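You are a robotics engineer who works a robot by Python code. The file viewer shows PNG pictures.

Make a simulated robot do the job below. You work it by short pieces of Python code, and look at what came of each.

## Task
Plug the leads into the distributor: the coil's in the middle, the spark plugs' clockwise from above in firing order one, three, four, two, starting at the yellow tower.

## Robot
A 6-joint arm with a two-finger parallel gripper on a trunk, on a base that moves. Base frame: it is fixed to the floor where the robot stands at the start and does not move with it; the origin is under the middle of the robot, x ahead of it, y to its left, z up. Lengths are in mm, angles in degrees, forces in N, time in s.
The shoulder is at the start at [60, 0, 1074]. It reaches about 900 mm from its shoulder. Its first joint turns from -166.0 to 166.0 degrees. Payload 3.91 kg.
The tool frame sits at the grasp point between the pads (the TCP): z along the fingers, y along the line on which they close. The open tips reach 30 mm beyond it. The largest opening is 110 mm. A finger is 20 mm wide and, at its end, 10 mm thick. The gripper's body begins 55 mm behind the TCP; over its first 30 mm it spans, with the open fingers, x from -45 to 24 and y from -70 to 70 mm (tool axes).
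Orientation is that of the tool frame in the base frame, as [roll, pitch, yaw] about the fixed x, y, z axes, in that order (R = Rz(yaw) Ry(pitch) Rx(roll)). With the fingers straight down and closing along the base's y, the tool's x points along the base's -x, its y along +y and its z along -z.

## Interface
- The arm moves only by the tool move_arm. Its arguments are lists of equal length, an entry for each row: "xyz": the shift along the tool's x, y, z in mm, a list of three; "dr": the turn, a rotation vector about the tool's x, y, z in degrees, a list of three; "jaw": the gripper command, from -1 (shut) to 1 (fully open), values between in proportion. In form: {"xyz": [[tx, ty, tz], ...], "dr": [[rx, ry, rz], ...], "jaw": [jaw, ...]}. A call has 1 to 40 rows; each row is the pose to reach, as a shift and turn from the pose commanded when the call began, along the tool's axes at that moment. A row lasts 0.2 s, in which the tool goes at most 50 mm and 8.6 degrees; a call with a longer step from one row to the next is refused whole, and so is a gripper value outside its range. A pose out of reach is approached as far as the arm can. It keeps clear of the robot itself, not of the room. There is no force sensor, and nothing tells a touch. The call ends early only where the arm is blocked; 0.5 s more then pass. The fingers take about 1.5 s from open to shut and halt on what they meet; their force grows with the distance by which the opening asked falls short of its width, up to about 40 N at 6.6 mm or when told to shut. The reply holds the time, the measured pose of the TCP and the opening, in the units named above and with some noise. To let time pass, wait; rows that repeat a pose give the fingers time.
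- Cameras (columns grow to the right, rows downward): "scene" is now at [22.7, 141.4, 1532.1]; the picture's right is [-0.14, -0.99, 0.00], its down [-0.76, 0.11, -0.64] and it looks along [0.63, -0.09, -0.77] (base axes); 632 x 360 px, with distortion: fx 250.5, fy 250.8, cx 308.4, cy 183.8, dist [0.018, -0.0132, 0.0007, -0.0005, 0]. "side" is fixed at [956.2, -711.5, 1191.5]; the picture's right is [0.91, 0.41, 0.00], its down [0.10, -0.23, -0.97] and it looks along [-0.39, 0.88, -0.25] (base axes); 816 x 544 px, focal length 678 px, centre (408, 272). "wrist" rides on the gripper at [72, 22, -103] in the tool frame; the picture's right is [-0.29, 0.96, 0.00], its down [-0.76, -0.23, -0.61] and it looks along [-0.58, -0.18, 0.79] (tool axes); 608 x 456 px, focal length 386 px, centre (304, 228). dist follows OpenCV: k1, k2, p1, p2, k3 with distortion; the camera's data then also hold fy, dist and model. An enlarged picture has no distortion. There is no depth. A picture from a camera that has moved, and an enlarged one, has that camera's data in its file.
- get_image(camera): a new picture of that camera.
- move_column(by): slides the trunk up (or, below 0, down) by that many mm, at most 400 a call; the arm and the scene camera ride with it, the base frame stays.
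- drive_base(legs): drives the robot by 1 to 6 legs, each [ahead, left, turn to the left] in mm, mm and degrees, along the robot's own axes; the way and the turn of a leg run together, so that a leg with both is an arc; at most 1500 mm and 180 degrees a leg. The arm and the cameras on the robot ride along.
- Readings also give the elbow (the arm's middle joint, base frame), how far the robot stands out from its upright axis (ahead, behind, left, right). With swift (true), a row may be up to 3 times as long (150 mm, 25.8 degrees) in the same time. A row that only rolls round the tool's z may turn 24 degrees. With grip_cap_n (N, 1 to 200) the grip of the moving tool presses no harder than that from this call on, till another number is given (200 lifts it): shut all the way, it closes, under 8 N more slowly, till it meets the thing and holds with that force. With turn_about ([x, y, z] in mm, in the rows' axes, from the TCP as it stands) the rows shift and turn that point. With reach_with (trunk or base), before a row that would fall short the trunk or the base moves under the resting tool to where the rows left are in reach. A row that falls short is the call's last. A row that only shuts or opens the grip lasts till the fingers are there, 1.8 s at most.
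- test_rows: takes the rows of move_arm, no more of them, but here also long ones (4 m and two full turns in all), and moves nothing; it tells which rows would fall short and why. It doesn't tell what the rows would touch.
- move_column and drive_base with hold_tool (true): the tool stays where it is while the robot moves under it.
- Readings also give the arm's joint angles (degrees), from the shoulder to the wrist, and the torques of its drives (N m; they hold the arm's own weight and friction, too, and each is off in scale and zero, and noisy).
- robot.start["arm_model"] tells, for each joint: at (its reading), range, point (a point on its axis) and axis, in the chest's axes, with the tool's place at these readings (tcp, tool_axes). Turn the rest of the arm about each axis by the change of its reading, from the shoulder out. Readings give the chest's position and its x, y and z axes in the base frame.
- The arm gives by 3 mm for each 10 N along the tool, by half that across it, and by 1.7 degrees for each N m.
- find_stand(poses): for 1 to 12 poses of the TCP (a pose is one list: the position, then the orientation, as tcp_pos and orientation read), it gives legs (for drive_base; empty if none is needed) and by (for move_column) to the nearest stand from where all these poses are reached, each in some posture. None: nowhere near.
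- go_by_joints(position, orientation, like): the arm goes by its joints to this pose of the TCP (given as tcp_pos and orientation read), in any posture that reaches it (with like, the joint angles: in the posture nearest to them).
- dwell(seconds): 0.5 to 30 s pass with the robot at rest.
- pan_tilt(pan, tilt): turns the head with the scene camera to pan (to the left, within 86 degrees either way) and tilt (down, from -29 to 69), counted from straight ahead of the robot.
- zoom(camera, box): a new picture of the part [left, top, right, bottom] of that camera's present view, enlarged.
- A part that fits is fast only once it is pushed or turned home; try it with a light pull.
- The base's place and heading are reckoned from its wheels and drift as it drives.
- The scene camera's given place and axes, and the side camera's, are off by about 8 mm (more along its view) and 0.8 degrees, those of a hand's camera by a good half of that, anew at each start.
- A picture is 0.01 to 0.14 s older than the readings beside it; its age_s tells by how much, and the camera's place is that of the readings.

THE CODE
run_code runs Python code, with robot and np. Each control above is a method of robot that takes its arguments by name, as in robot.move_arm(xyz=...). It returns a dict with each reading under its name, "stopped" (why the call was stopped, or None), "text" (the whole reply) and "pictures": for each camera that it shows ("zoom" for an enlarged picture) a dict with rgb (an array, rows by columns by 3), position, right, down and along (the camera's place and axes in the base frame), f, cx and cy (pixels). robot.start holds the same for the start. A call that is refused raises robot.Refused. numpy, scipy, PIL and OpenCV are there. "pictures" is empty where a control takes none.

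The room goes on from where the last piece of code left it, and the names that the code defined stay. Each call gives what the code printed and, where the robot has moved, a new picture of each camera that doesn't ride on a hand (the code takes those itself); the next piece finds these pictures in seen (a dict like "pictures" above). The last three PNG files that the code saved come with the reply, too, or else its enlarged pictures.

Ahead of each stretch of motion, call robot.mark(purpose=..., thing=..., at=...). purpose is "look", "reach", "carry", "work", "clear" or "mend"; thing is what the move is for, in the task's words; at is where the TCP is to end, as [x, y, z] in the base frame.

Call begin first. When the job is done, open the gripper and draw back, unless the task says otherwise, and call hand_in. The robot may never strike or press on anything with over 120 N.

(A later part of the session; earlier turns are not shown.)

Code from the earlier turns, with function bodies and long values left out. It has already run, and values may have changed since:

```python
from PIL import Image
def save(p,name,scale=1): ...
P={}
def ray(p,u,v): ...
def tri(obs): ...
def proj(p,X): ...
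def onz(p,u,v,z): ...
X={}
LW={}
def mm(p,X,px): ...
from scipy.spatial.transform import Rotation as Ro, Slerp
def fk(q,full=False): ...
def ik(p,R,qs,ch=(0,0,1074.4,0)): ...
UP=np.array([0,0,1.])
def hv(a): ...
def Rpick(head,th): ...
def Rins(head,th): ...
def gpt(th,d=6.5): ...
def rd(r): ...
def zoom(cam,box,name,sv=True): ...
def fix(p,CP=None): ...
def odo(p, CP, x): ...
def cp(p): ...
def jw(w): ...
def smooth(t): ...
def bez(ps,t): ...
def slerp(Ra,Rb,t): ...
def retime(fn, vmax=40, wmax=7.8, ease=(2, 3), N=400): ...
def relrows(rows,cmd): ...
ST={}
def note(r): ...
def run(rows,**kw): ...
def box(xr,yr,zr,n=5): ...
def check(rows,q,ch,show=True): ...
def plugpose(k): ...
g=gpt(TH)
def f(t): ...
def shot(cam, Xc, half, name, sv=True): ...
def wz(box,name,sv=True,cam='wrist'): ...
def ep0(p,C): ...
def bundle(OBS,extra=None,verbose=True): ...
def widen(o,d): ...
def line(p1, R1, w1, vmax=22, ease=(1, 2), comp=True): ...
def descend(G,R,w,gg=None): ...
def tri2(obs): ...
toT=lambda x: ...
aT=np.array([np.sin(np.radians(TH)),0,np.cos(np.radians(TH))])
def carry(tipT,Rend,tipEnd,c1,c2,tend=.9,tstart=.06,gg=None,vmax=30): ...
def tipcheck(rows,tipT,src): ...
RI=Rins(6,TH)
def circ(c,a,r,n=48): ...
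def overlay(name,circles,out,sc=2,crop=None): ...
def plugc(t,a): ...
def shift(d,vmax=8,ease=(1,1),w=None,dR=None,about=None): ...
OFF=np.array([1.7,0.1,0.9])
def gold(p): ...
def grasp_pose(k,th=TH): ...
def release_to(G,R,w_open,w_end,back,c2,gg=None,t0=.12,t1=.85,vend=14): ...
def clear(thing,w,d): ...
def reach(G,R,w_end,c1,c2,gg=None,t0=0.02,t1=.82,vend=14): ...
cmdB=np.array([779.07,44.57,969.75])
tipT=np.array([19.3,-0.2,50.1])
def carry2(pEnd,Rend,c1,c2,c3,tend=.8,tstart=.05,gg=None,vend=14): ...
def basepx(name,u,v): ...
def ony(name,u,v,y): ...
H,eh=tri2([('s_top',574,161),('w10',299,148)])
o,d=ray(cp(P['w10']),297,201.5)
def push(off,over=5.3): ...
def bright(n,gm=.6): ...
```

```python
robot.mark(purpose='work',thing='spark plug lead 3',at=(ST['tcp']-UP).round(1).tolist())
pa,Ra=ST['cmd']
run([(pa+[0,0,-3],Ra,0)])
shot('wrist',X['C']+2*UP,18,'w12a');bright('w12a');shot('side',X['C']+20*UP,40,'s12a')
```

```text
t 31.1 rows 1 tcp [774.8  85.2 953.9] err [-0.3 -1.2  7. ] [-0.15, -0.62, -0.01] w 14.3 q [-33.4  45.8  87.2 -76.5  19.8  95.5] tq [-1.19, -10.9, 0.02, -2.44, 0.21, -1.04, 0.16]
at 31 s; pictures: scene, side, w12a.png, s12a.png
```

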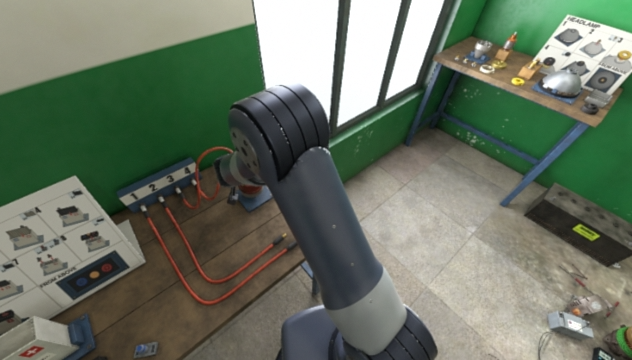

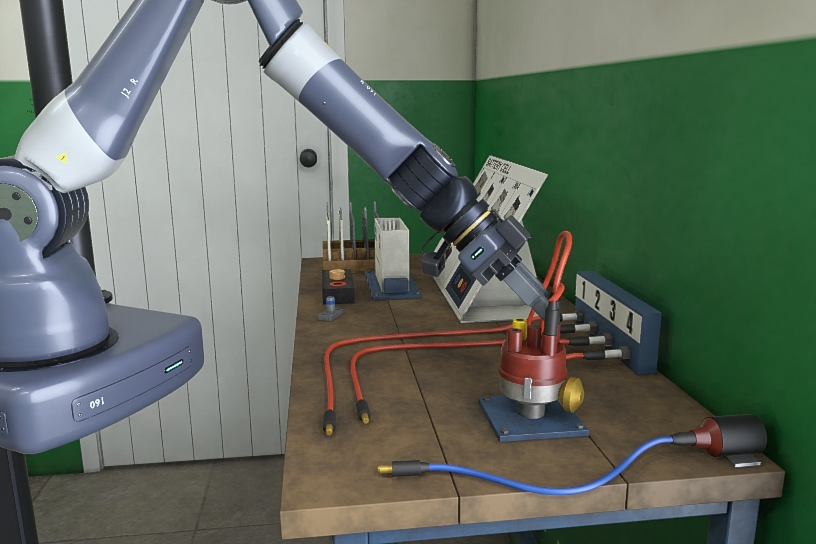

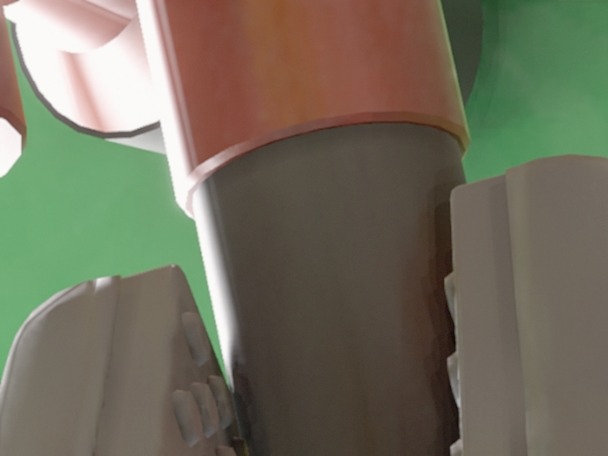

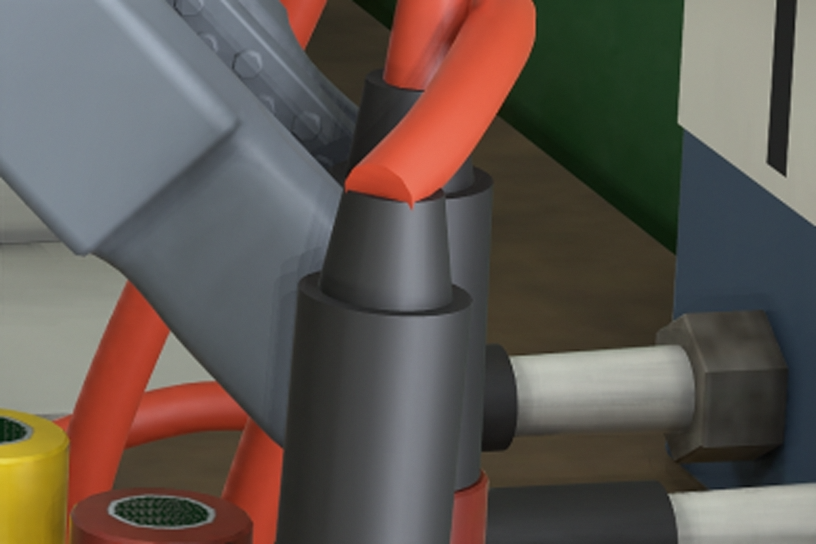

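```python
pa,Ra=ST['cmd']
run([(pa+[0,0,4.5],Ra,0),(pa+[0,0,7.8],Ra,0)])
shot('wrist',X['C']+2*UP,18,'w13a');bright('w13a');shot('side',X['C']+[0,40,40],150,'s13');shot('scene',X['C']+[0,110,30],190,'c13')
```

```text
t 31.7 rows 2 tcp [775.2  85.3 954.1] err [ 0.1 -1.1 -0.5] [-0.22, 0.08, 0.19] w 14.3 q [-33.3  45.6  87.1 -74.   19.8  92.8] tq [-0.33, -20.69, -0.02, -7.7, -0.46, -0.67, 0.14]
at 32 s; pictures: scene, side, w13a.png, s13.png, c13.png
```

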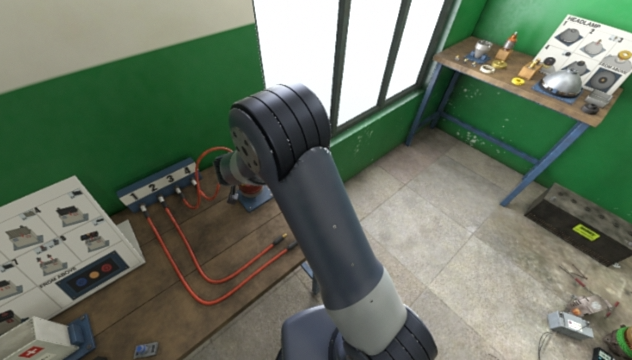

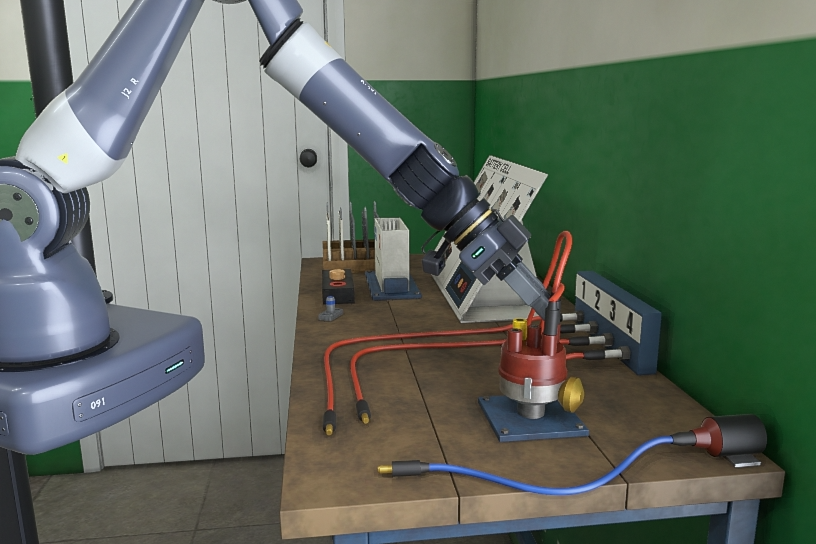

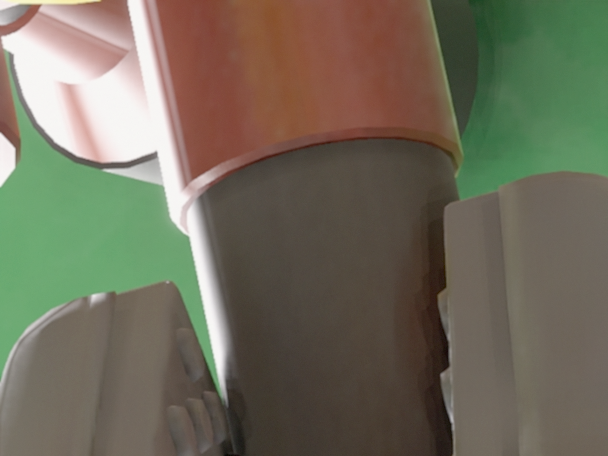

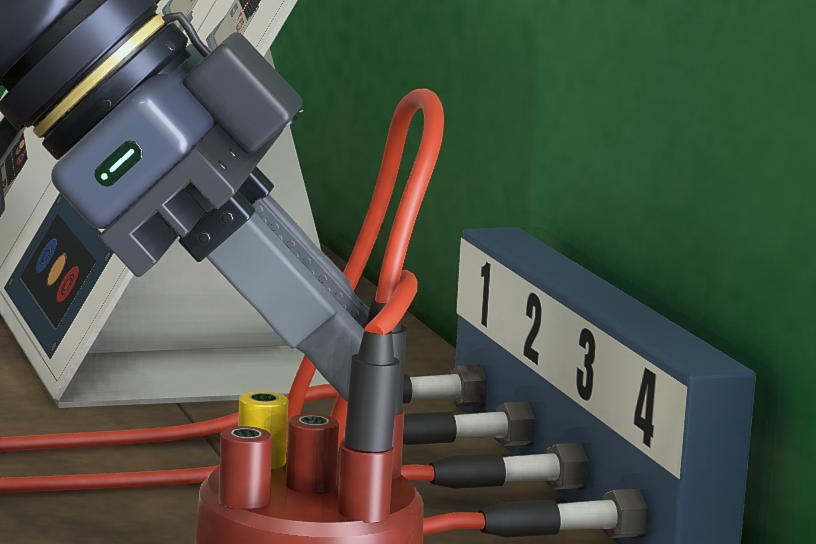

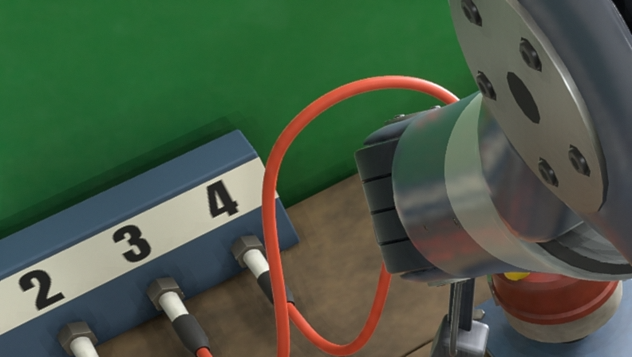

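```python
print(tri2([('s13',422,97),('c13',385,82)]))
from scipy.spatial import cKDTree
def cyl(c,r,z0,z1): return [[c[0]+r*np.cos(t),c[1]+r*np.sin(t),z] for t in np.linspace(0,6.28,max(12,int(r))) for z in np.arange(z0,z1+1,3)]
def poly(ps): 
    ps=np.array(ps,float);return np.concatenate([np.linspace(a,b,20) for a,b in zip(ps[:-1],ps[1:])])
OB=[cyl(X['M'],42,830,897)]+[cyl(X[k],9,897,921) for k in 'YMABC']+[cyl(X[k],8,921,961) for k in 'BC']
OB.append(cyl([820,32],17,830,868))
OB.append(poly([[799,87,961],[803,110,1000],[803,150,1025],[790,210,1010],[760,270,900],[760,290,830]]))
OB.append(poly([[804,46,963],[811,87,970],[790,140,950],[765,190,860]]))
def body_d(p,R,pts,w=16):
    # distance of points from the hand's boxes (fingers apart)
    L=(pts-p)@R
    def bd(x,y,z):
        lo=np.array([x[0],y[0],z[0]]);hi=np.array([x[1],y[1],z[1]]);return np.linalg.norm(np.maximum(0,np.maximum(lo-L,L-hi)),axis=1).min()
    b=min(bd((-24,24),(-70,70),(-78,-55)),bd((-33,33),(-75,75),(-110,-75)),bd((-50,-20),(-25,25),(-100,-60)),bd((52,98),(0,45),(-135,-88)),bd((-45,45),(-45,45),(-250,-110)))
    h=max(w,14.3)/2
    f=min(min(bd((-10,10),y,(2,30)) for y in[(h,h+11),(-h-11,-h)]),min(bd((-11,11),y,(-55,2)) for y in[(h,h+16),(-h-16,-h)]))
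    return b,f
def clearance(rows,OB,tipT=None,src=None):
    pts=np.concatenate([np.array(o) for o in OB]);T=cKDTree(pts)
    for p,R,w in rows:
        p=p+OFF;b,f=body_d(p,R,pts,w);s=f'{p+R@g} body {b:.0f} fing {f:.0f}'
        if tipT is not None:
            t=p+R@tipT;a=R@aT
            s+=f' tip {t} pin {T.query([t,t-7*a])[0].min()-4:.0f} boot {T.query([t-k*a for k in (20,30,40,50)])[0].min()-8:.0f} chord {np.linalg.norm(t-55*a-src):.0f}'
        print(s)
cmd_keep=ST['cmd'];jaw_keep=ST['jaw']
ST['cmd']=(cmd_keep[0]+[-28,-3,17],cmd_keep[1]);ST['jaw']=25
Gc,Rc=grasp_pose('c');print(Gc)
rows=reach(Gc,Rc,32,[-70,-25,30],[-15,-25,170],t0=.12,t1=.85);q=check(rows,ST['q'],ST['ch']);clearance(rows,OB)
ST['cmd']=(rows[-1][0],rows[-1][1])
pEnd=cmdB+(X['M']-X['B'])*[1,1,0]+3.5*UP
rows=carry2(pEnd,RI,[25,15,140],[-25,-120,15],[-22,-28,10],tend=.72,tstart=.04);check(rows,q,ST['ch']);clearance(rows,OB,tipT,X['coil'])
ST['cmd']=cmd_keep;ST['jaw']=jaw_keep
```

```text
(array([ 798.4,  135.5, 1024.4]), [np.float64(1.1731335236782938), np.float64(1.1731335236783298)])
[ 695.8 -118.8  807.3]
n 17 ikerr 0.0 body-cap 8 body-table 32 qmin [-35.2  30.8  47.4 -78.1  19.5 -12.8] qmax [-13.1  76.8  99.6  -5.4 101.5  98.9] dqmax [ 3.3  6.9  7.3 27.5  8.2 31.1]
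[751.8  73.5 965.7] body 100 fing 31
[734.7  51.1 970.4] body 119 fing 45
[723.9  30.2 971.5] body 126 fing 55
[715.    7.6 970.2] body 133 fing 59
[707.9 -15.2 966.6] body 130 fing 67
[702.3 -37.1 960.6] body 125 fing 79
[698.2 -57.3 952.3] body 119 fing 93
[695.4 -75.  941.9] body 113 fing 106
[693.7 -89.9 929.3] body 105 fing 114
[ 692.9 -101.5  915. ] body 93 fing 117
[ 692.8 -110.   899. ] body 75 fing 113
[ 693.3 -115.5  881.7] body 59 fing 105
[ 694.1 -118.4  863.4] body 40 fing 97
[ 695.2 -119.3  837.6] body 29 fing 93
[ 695.6 -119.1  823.8] body 23 fing 92
[ 695.8 -118.8  812.8] body 23 fing 92
[ 695.8 -118.8  807.3] body 23 fing 92
n 19 ikerr 0.0 body-cap 5 body-table 43 qmin [-32.2  33.9  47.2 -83.1  14.4 -12.5] qmax [-13.4  75.8 101.   -5.4 100.8  99.9] dqmax [ 2.7  6.5  5.7 39.   8.9 42.3]
[ 697.9 -117.5  818.5] body 21 fing 96 tip [ 667.3 -134.2  818.5] pin 177 boot 138 chord 271
[ 702.4 -114.1  840.2] body 28 fing 93 tip [ 671.6 -130.6  838.4] pin 171 boot 133 chord 266
[ 708.1 -108.9  864.2] body 38 fing 96 tip [ 677.4 -124.4  858.1] pin 163 boot 126 chord 262
[ 713.8 -102.5  884.9] body 52 fing 100 tip [ 683.7 -117.   874.6] pin 154 boot 119 chord 260
[719.4 -94.9 902.6] body 67 fing 102 tip [ 690.5 -108.2  888.3] pin 143 boot 111 chord 259
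[724.9 -86.2 917.6] body 77 fing 99 tip [697.6 -98.2 899.4] pin 131 boot 105 chord 258
[730.2 -76.4 930. ] body 86 fing 93 tip [705.  -87.1 908.3] pin 120 boot 100 chord 258
[735.2 -65.7 940.2] body 91 fing 85 tip [712.5 -75.  915.3] pin 107 boot 92 chord 257
[739.9 -54.2 948.4] body 97 fing 74 tip [720.2 -62.  920.6] pin 95 boot 85 chord 257
[744.3 -42.  954.8] body 102 fing 64 tip [727.9 -48.3 924.6] pin 81 boot 75 chord 256
[748.4 -29.4 959.5] body 107 fing 56 tip [735.6 -34.1 927.4] pin 66 boot 63 chord 255
[752.2 -16.3 962.8] body 110 fing 49 tip [743.3 -19.6 929.2] pin 51 boot 50 chord 254
[755.9  -3.2 964.9] body 108 fing 39 tip [750.9  -5.1 930.4] pin 36 boot 39 chord 253
[759.3   9.7 966. ] body 106 fing 33 tip [758.5   9.2 931.1] pin 21 boot 30 chord 252
[765.6  32.3 965.7] body 96 fing 26 tip [765.6  32.1 930.8] pin 6 boot 22 chord 246
[769.7  45.1 964.4] body 89 fing 20 tip [769.7  44.9 929.5] pin 5 boot 18 chord 243
[773.9  55.6 962.6] body 83 fing 14 tip [773.9  55.4 927.7] pin 3 boot 15 chord 239
[777.4  62.2 961. ] body 78 fing 10 tip [777.5  62.  926.1] pin 3 boot 16 chord 237
[779.6  65.2 960. ] body 76 fing 7 tip [779.6  65.  925.1] pin 4 boot 13 chord 235
at 32 s; pictures: none, as the robot has not moved
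```

```python
def retime(fn,vmax=40,wmax=7.8,ease=(2,3),N=120,qmax=19):
    ts=np.linspace(0,1,N+1);S=[fn(t) for t in ts]
    vm=vmax if callable(vmax) else (lambda t:vmax)
    q=ST['q'];Q=[]
    for s in S: q,_=ik(s[0],s[1],q,ST['ch']);Q.append(q)
    dq=np.abs(np.diff(Q,axis=0)).max(1)
    c=[max(np.linalg.norm(b[0]-a[0])/vm(t),np.degrees(Ro.from_matrix(b[1]@a[1].T).magnitude())/wmax,d/qmax,1e-9) for a,b,t,d in zip(S[:-1],S[1:],ts,dq)]
    c=np.r_[0,np.cumsum(c)];n=1
    while True:
        w=np.array([min(1,(i+1)/(ease[0]+.5),(n-i)/(ease[1]+.5)) for i in range(n)])
        if w.sum()>=c[-1]: break
        n+=1
    s=np.cumsum(w)/w.sum()*c[-1]
    return [fn(float(np.interp(x,c,ts))) for x in s]
r=clear('spark plug lead 3',25,[-28,-3,15])
if not r['stopped']:
    shot('side',X['C']+[0,0,30],70,'s14')
    rows=reach(Gc,Rc,32,[-70,-25,30],[-15,-25,170],t0=.12,t1=.85);check(rows,ST['q'],ST['ch'])
    robot.mark(purpose='reach',thing="coil's lead",at=(Gc-Rc@g).round(1).tolist())
    rows.append((rows[-1][0],rows[-1][1],0));run(rows)
    shot('side',Gc+8*UP,55,'s15');wz([220,100,400,260],'w15')
```

```text
t 33.0 rows 3 tcp [748.6  82.8 970.5] err [ 1.5 -0.6  0.9] [0.22, -0.08, 0.21] w 25.2 q [-34.9  41.2  92.  -75.7  20.4  96. ] tq [0.67, -17.88, 0.02, -6.15, -0.26, 0.04, 0.02]
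n 18 ikerr 0.0 body-cap 8 body-table 32 qmin [-35.2  31.1  47.4 -79.   19.5 -12.8] qmax [-13.   76.8  99.7  -5.4 101.5  99.9] dqmax [ 3.4  6.9  7.3 17.   8.4 18.9]
t 37.9 rows 19 tcp [ 707.2 -111.7  829.9] err [0.6 0.5 1.7] [0.09, 0.28, 0.15] w 14.0 q [-13.5  76.8  47.  -10.5 100.1 -12.7] tq [0.23, -24.39, -0.02, -5.3, -0.26, 0.76, 0.04]
at 38 s; pictures: scene, side, s14.png, s15.png, w15.png
```

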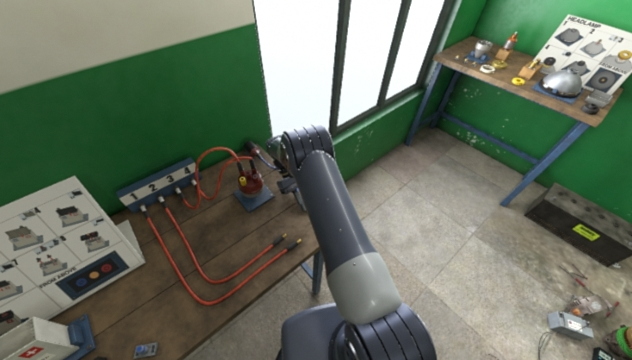

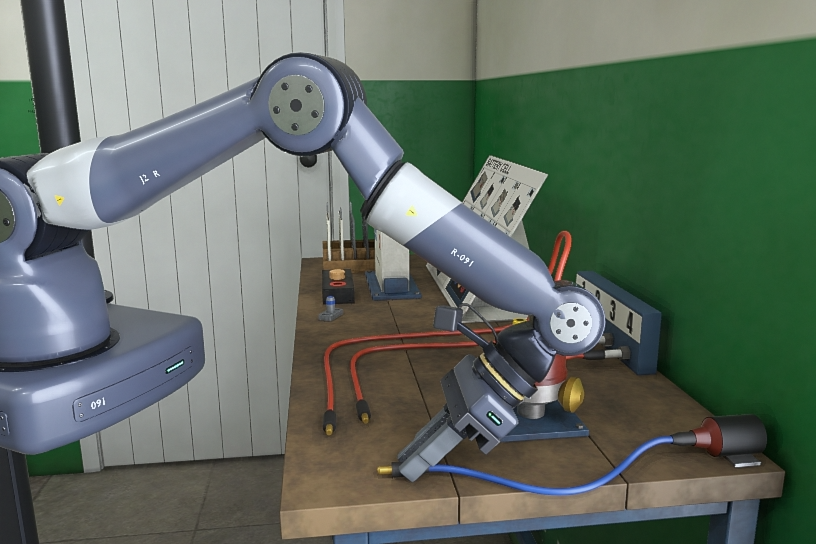

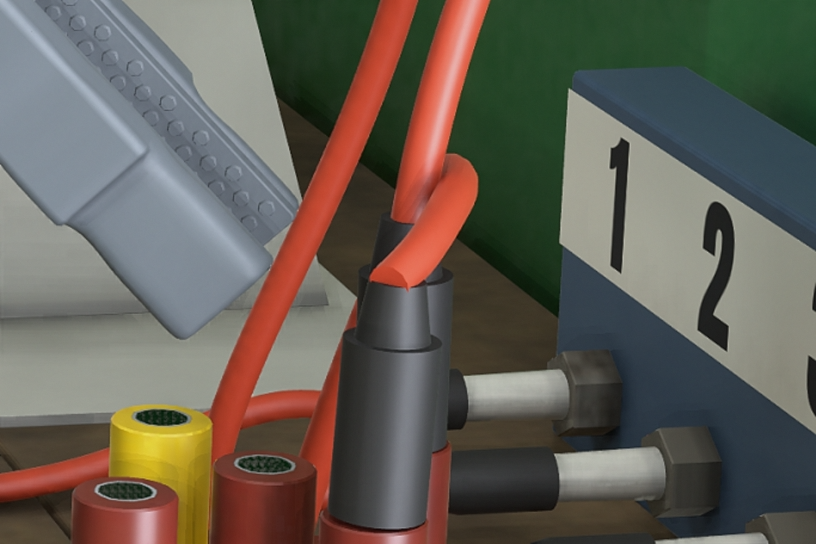

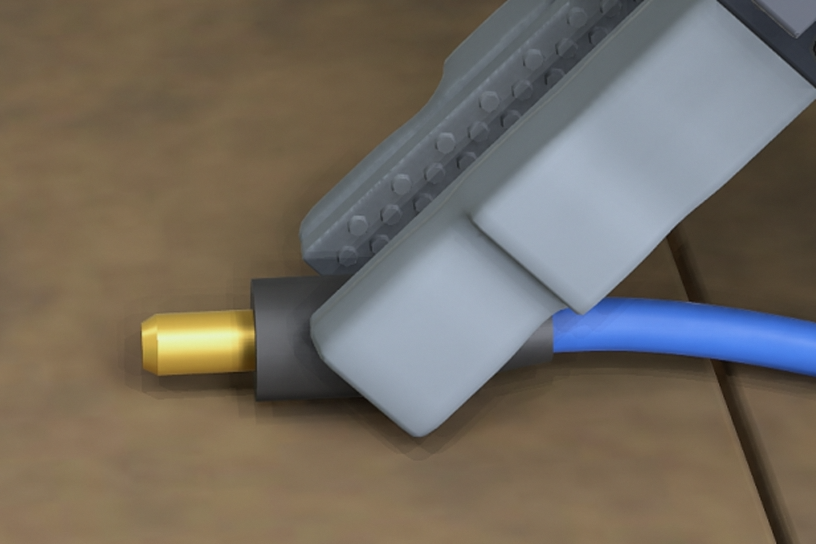

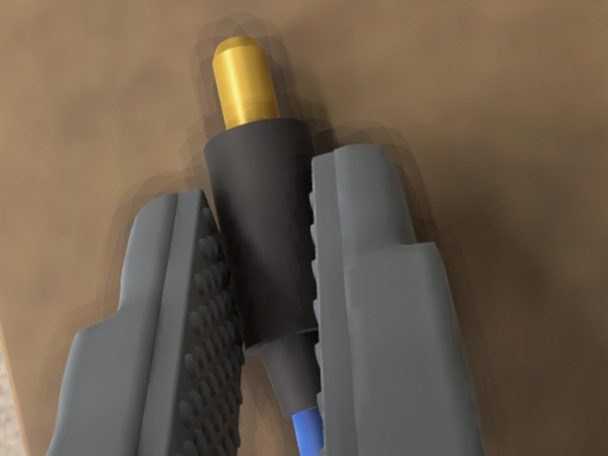

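```python
t,e1=tri2([('s15',141,345),('w15',238,44)]);print(t,e1,toT(t))
tipC=tipT+1.5*aT
pEnd=cmdB+(X['M']-X['B'])*[1,1,0]+5*UP
rows=carry2(pEnd,RI,[25,15,140],[-25,-120,17],[-22,-28,12],tend=.72,tstart=.04);check(rows,ST['q'],ST['ch'])
robot.mark(purpose='carry',thing="coil's lead",at=(pEnd+OFF-18.5*UP).round(1).tolist())
run(rows)
shot('side',X['M']+8*UP,30,'s16');shot('wrist',X['M']+8*UP,25,'w16');bright('w16',.7);shot('side',X['M']+[20,0,30],90,'s16b')
```

```text
[ 663.6 -136.8  807. ] [np.float64(0.8966802247032223), np.float64(0.8966802247032123)] [19.2 -1.3 51.9]
n 21 ikerr 0.0 body-cap 5 body-table 43 qmin [-32.3  33.3  47.5 -83.1  14.6 -12.5] qmax [-13.5  75.6 101.3  -5.4 100.8  98.2] dqmax [ 2.4  6.4  5.6 16.7  8.7 18.1]
t 42.5 rows 21 tcp [757.9  63.9 974.4] err [ 1.7  1.1 -0.4] [-0.08, 0.09, -0.07] w 14.0 q [-32.2  40.3  92.6 -74.4  18.9  92.7] tq [0.39, -18.59, 0.01, -6.3, -0.48, -0.08, 0.06]
at 47 s; pictures: scene, side, s16.png, w16.png, s16b.png
```

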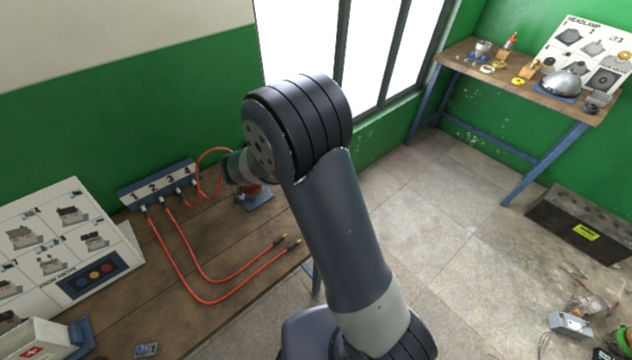

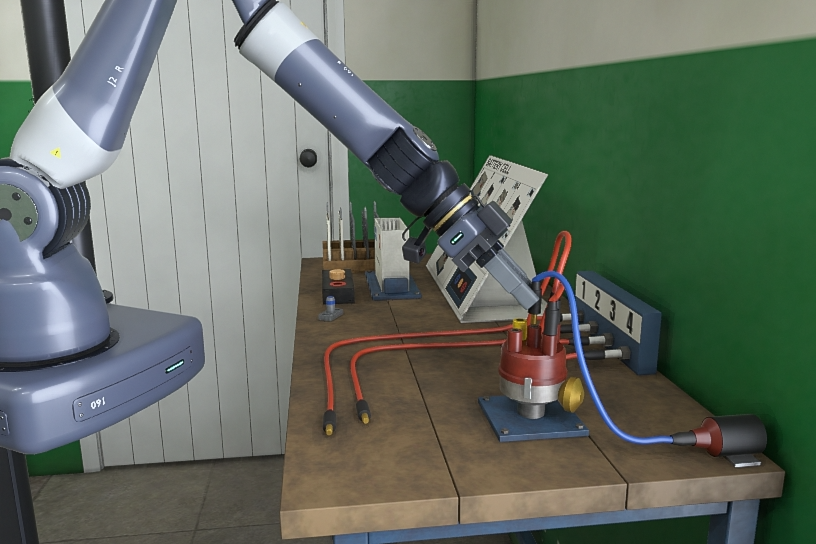

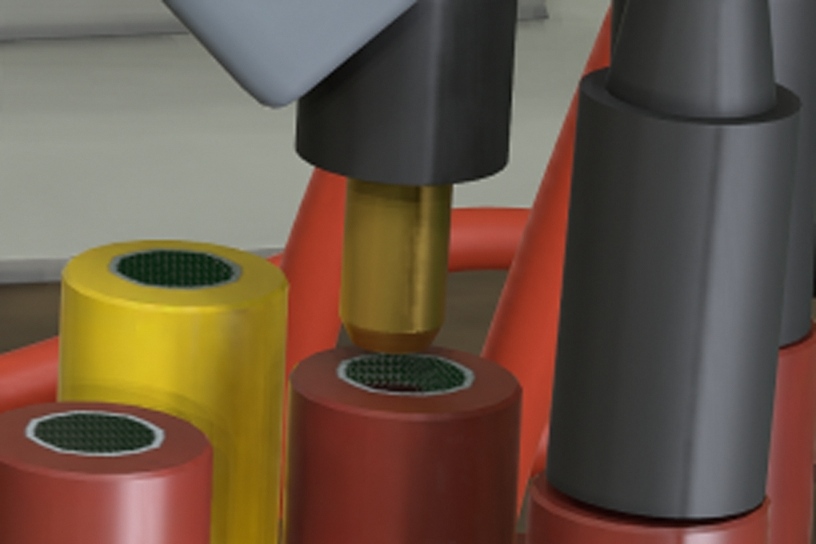

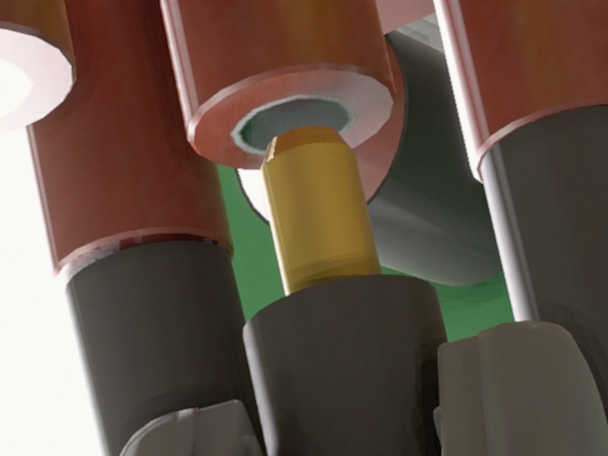

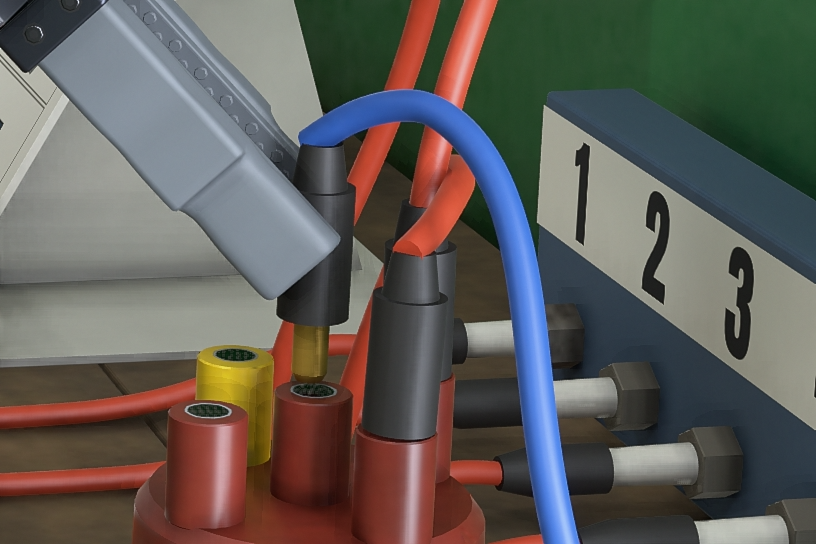

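```python
H,eh=tri2([('s16',405,374),('w16',293,124)]);c_,e1=tri2([('s16',391.5,320.5),('w16',309,161)])
off=H-(c_-1.4*UP);print(H,eh,c_,e1,off.round(2).tolist())
if np.linalg.norm(off[:2])<2.2 and off[2]<-1.5:
    def push(off,over=7.2):
        pa,Ra=ST['cmd'];h=-off[2];dz=h+15+over
        zs=[max(.2*h,h-2),h+.3,h+4.5,h+10,h+15.5,dz-2,dz]
        return run([(pa+[off[0],off[1],-z],Ra,0) for z in zs])
    push(off)
    shot('side',X['M']+15*UP,45,'s17');shot('wrist',X['M']+2*UP,30,'w17');bright('w17')
```

```text
[780.6  64.5 920.8] [np.float64(0.2741406738434925), np.float64(0.2741406738437912)] [779.2  65.2 924.8] [np.float64(0.178462683516428), np.float64(0.17846268351678254)] [1.32, -0.7, -2.6]
t 51.3 rows 7 tcp [759.5  62.7 956.5] err [2.  0.6 6.5] [0.06, -0.6, 0.1] w 14.0 q [-32.1  42.8  93.  -84.7  18.4 103.4] tq [-0.05, -10.81, -0.01, -1.82, 0.1, -0.31, 0.01]
at 51 s; pictures: scene, side, s17.png, w17.png
```

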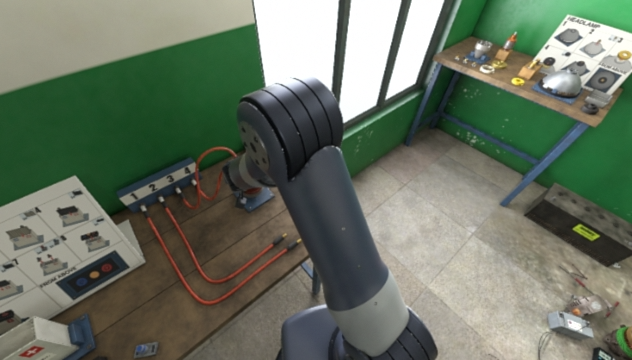

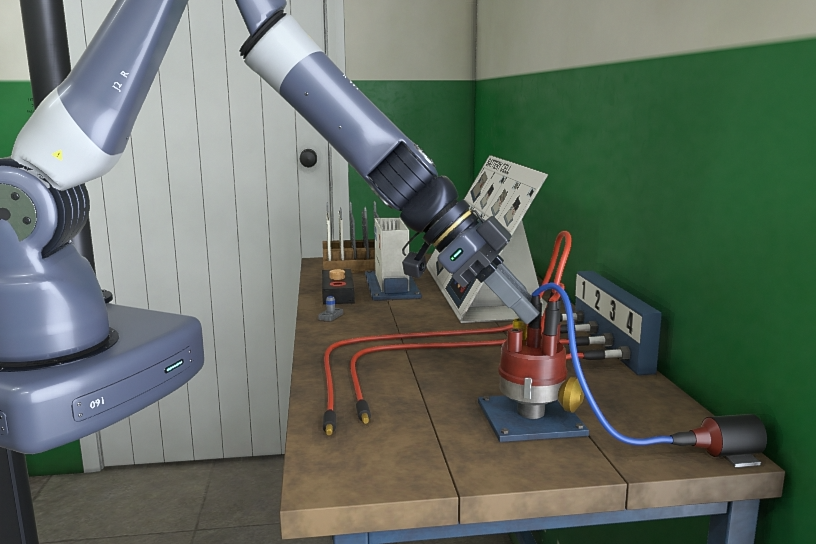

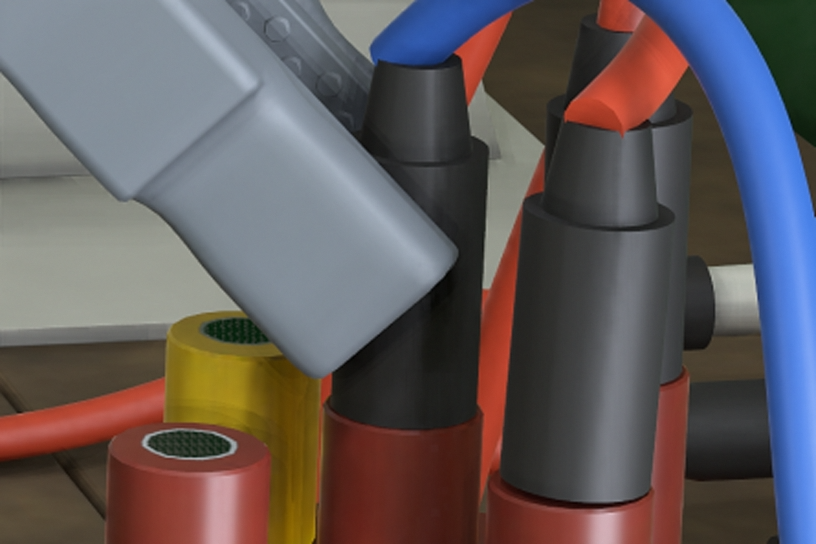

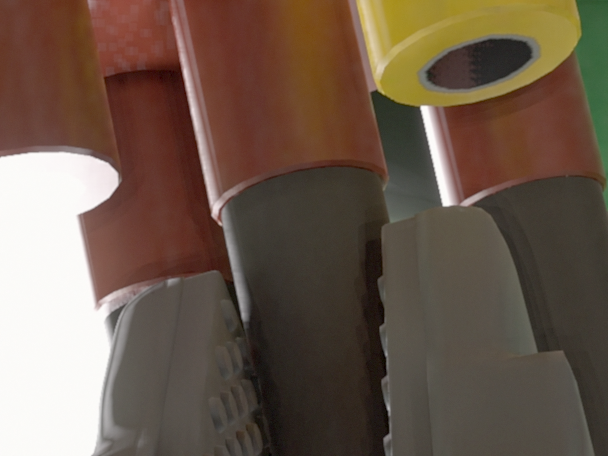

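```python
def tug(thing,k,name,over=7.2):
    robot.mark(purpose='work',thing=thing,at=ST['tcp'].round(1).tolist())
    z0=ST['tcp'][2];pa,Ra=ST['cmd'];up=over
    run([(pa+[0,0,up*.6],Ra,0),(pa+[0,0,up],Ra,0)])
    shot('wrist',X[k]+2*UP,30,name);bright(name)
    return ST['tcp'][2]-z0
G2,R2=grasp_pose('2');print(G2)
now=zoom('side',[300,370,480,490],'chk',False);print(gold(now))
dz=tug("coil's lead",'M','w18');print('rise',dz)
if dz<1.5:
    r=clear("coil's lead",25,[-28,-3,16])
    if not r['stopped']:
        shot('side',X['M']+[10,0,15],50,'s18')
        rows=reach(G2,R2,28,[-55,-8,20],[0,10,150]);check(rows,ST['q'],ST['ch'])
        robot.mark(purpose='reach',thing='spark plug lead 2',at=(G2-R2@g).round(1).tolist())
        rows.append((rows[-1][0],rows[-1][1],0));run(rows)
        wz([220,100,400,260],'w19')
```

```text
[580.6 -11.  807.3]
[[133.6, 273.8], [298.3, 223.2]]
t 51.9 rows 2 tcp [760.   62.8 956.9] err [ 2.5  0.7 -0.3] [-0.15, 0.08, -0.14] w 14.0 q [-32.   42.5  92.8 -81.5  18.2 100. ] tq [0.84, -19.88, 0.01, -7.0, -0.58, 0.13, 0.09]
rise 0.39999999999997726
t 53.2 rows 3 tcp [731.1  59.3 974.7] err [1.6 0.2 1.5] [-0.22, 0.08, -0.21] w 25.3 q [-33.7  37.8  97.6 -80.9  19.4 100.6] tq [-0.09, -17.15, -0.03, -5.48, -0.25, 0.19, 0.02]
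n 22 ikerr 0.0 body-cap 76 body-table 32 qmin [-51.   30.3  98.9 -76.2  19.5 -31. ] qmax [-33.9  57.6 102.8 -37.3  57.8  92.8] dqmax [ 1.3  4.2  0.6 11.8  3.1 18.3]
t 58.6 rows 23 tcp [571.6   0.1 829.5] err [ 0.7 -0.5  1.3] [-0.16, -0.11, 0.18] w 14.1 q [-50.9  57.4  99.9 -56.2  55.  -26.9] tq [0.49, -18.85, -0.05, -1.86, -0.45, 0.7, 0.08]
at 59 s; pictures: scene, side, w18.png, s18.png, w19.png
```

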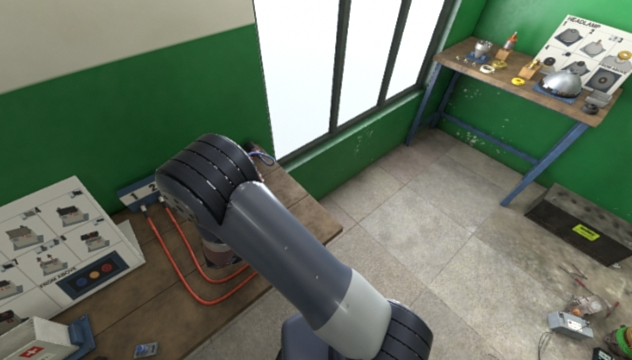

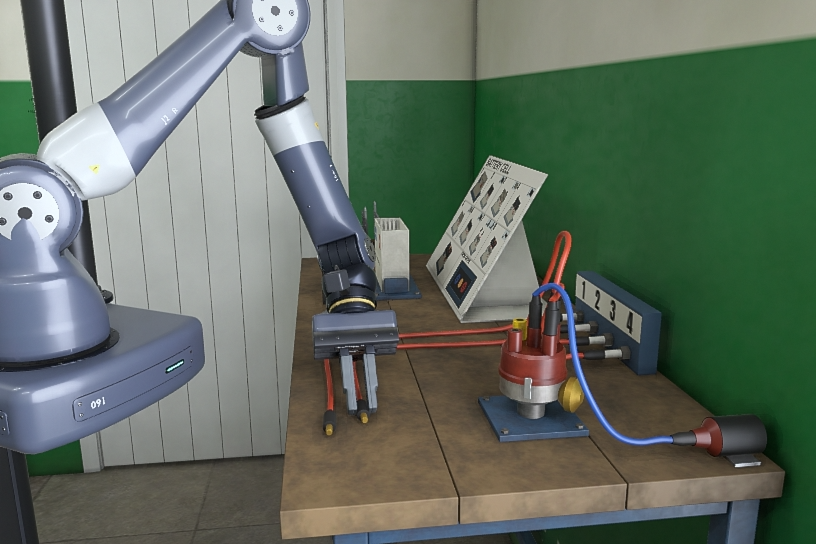

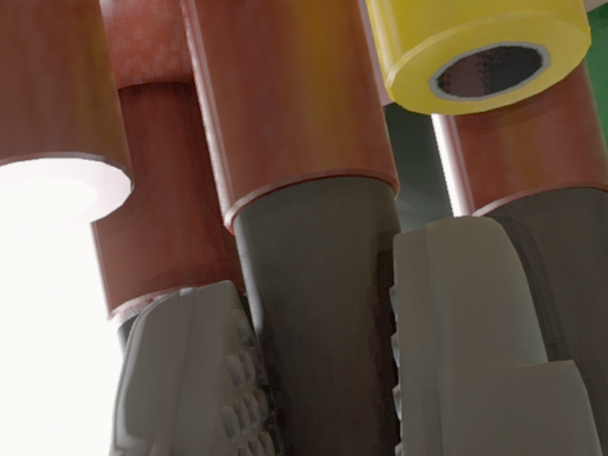

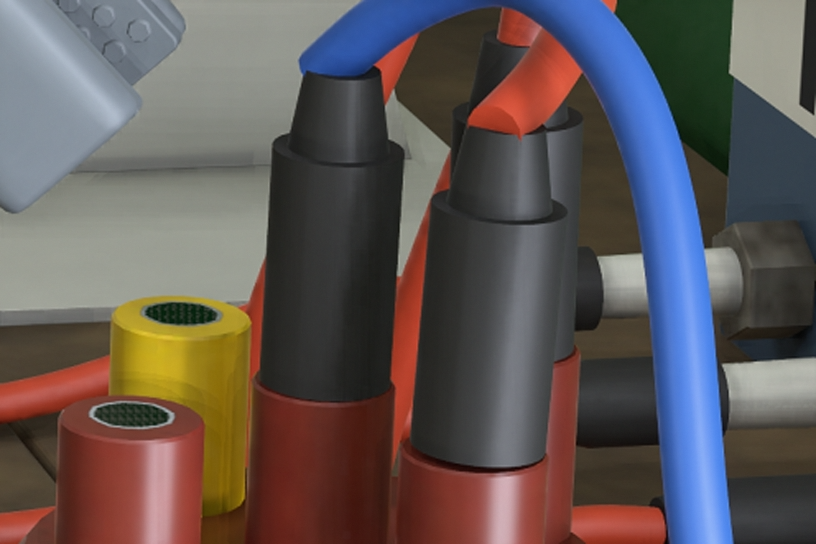

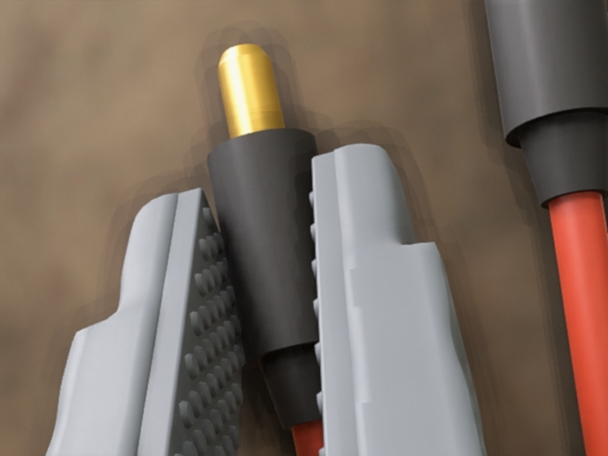

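```python
OB.append(cyl(X['M'],8,921,961));OB.append(poly([[781,64,963],[805,58,975],[825,50,965],[845,40,900]]))
pEnd=cmdB+(X['A']-X['B'])*[1,1,0]+[.5,0,4.2]
rows=carry2(pEnd,RI,[0,0,150],[-100,-15,12],[-25,-3,10]);check(rows,ST['q'],ST['ch']);clearance(rows[-7:],OB,tipT,LW['2'][0])
robot.mark(purpose='carry',thing='spark plug lead 2',at=(pEnd+OFF-18.5*UP).round(1).tolist())
run(rows)
shot('side',X['A']+8*UP,30,'s20');shot('wrist',X['A']+8*UP,25,'w20');bright('w20',.7);shot('side',X['M']+[-20,0,40],130,'s20b')
```

```text
n 24 ikerr 0.0 body-cap 62 body-table 44 qmin [-50.9  29.4  98.4 -87.5  17.3 -29.5] qmax [-30.7  55.8 103.9 -37.1  56.5 106.4] dqmax [ 1.5  4.3  2.1 12.3  3.3 18.5]
[711.7  33.2 966.6] body 129 fing 58 tip [709.1  25.6 932.6] pin 44 boot 46 chord 359
[720.5  35.2 966.7] body 123 fing 51 tip [718.9  30.9 932.1] pin 34 boot 38 chord 358
[728.5  36.9 966.5] body 118 fing 41 tip [728.   35.5 931.6] pin 24 boot 32 chord 358
[739.5  39.1 965.6] body 110 fing 30 tip [739.6  38.9 930.7] pin 14 boot 25 chord 356
[751.   41.  963.9] body 100 fing 18 tip [751.   40.8 928.9] pin 5 boot 20 chord 353
[758.4  42.1 962. ] body 94 fing 10 tip [758.5  41.9 927.1] pin 4 boot 15 chord 351
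[762.1  42.5 960.7] body 90 fing 6 tip [762.1  42.3 925.8] pin 5 boot 12 chord 350
t 63.8 rows 24 tcp [740.6  40.7 974. ] err [1.9 0.5 0. ] [-0.36, 0.06, -0.05] w 14.1 q [-30.7  37.6  98.  -83.1  17.4 100.6] tq [0.08, -17.27, -0.07, -5.89, -0.32, 0.09, 0.12]
at 68 s; pictures: scene, side, s20.png, w20.png, s20b.png
```

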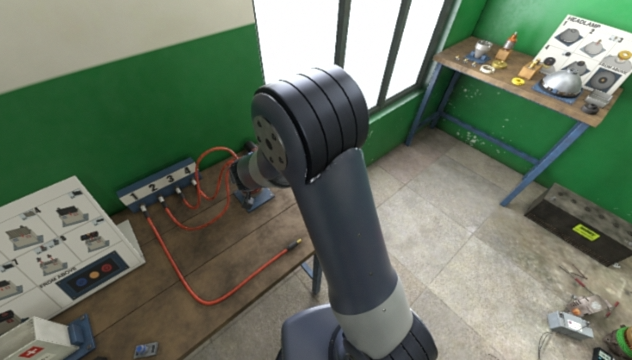

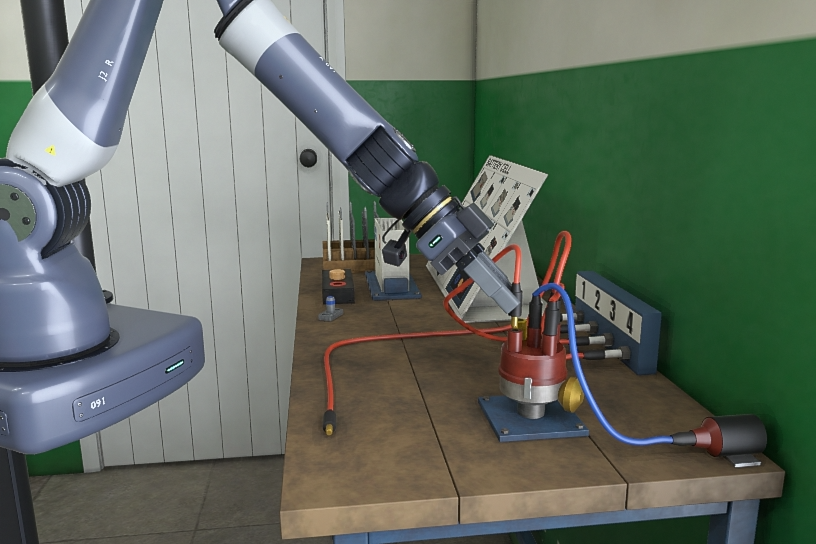

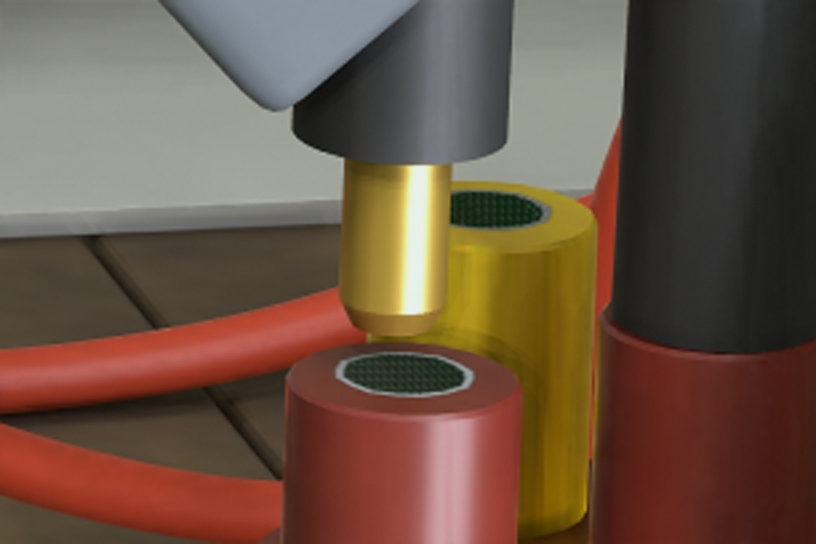

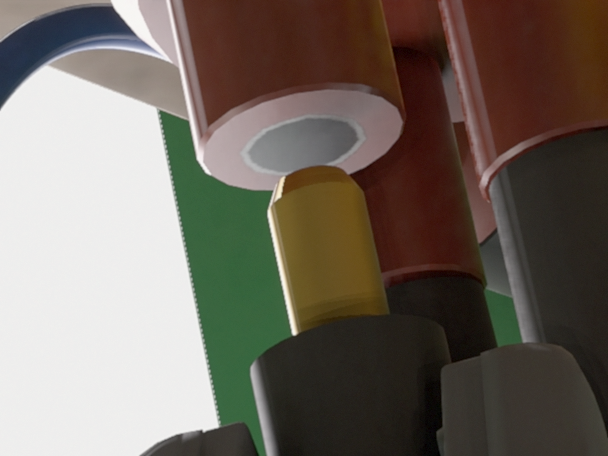

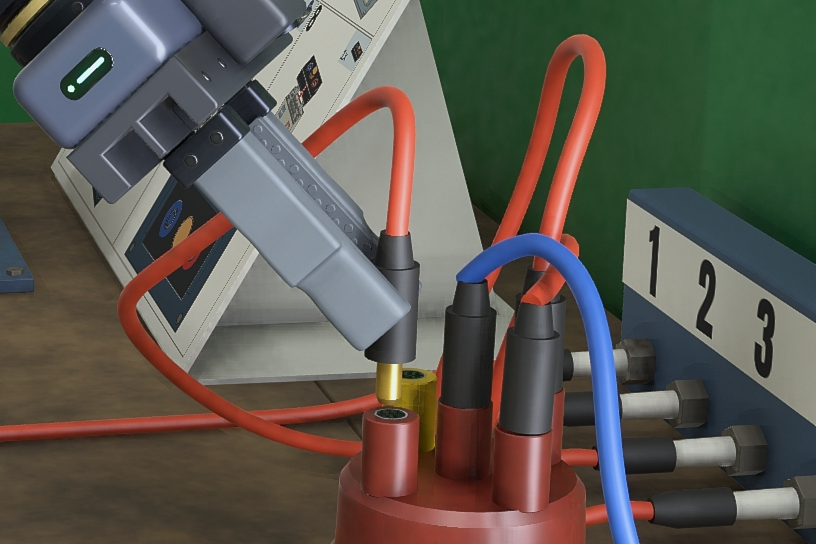

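```python
H,eh=tri2([('s20',404,373),('w20',304,145)]);c_,e1=tri2([('s20',392.5,301.5),('w20',316,202.5)])
off=H-(c_-1.4*UP);print(H,eh,c_,e1,off.round(2).tolist())
if np.linalg.norm(off[:2])<2.2 and off[2]<-1.5:
    push(off)
    shot('side',X['A']+15*UP,45,'s21');shot('side',X['M']+[-40,60,30],150,'s21b');shot('scene',X['Y']+[-20,110,0],200,'c21')
```

```text
[762.9  41.9 921.8] [np.float64(0.6710325214813514), np.float64(0.6710325214814218)] [761.8  42.  927.4] [np.float64(0.7252594227726372), np.float64(0.7252594227726115)] [1.07, -0.04, -4.16]
t 72.7 rows 7 tcp [740.1  39.4 955.7] err [ 0.3 -0.7  8.1] [-0.11, -0.92, -0.01] w 14.1 q [-30.8  40.4  98.5 -95.9  17.6 114. ] tq [-1.09, -8.61, 0.01, 0.01, 0.36, -1.03, 0.1]
at 73 s; pictures: scene, side, s21.png, s21b.png, c21.png
```

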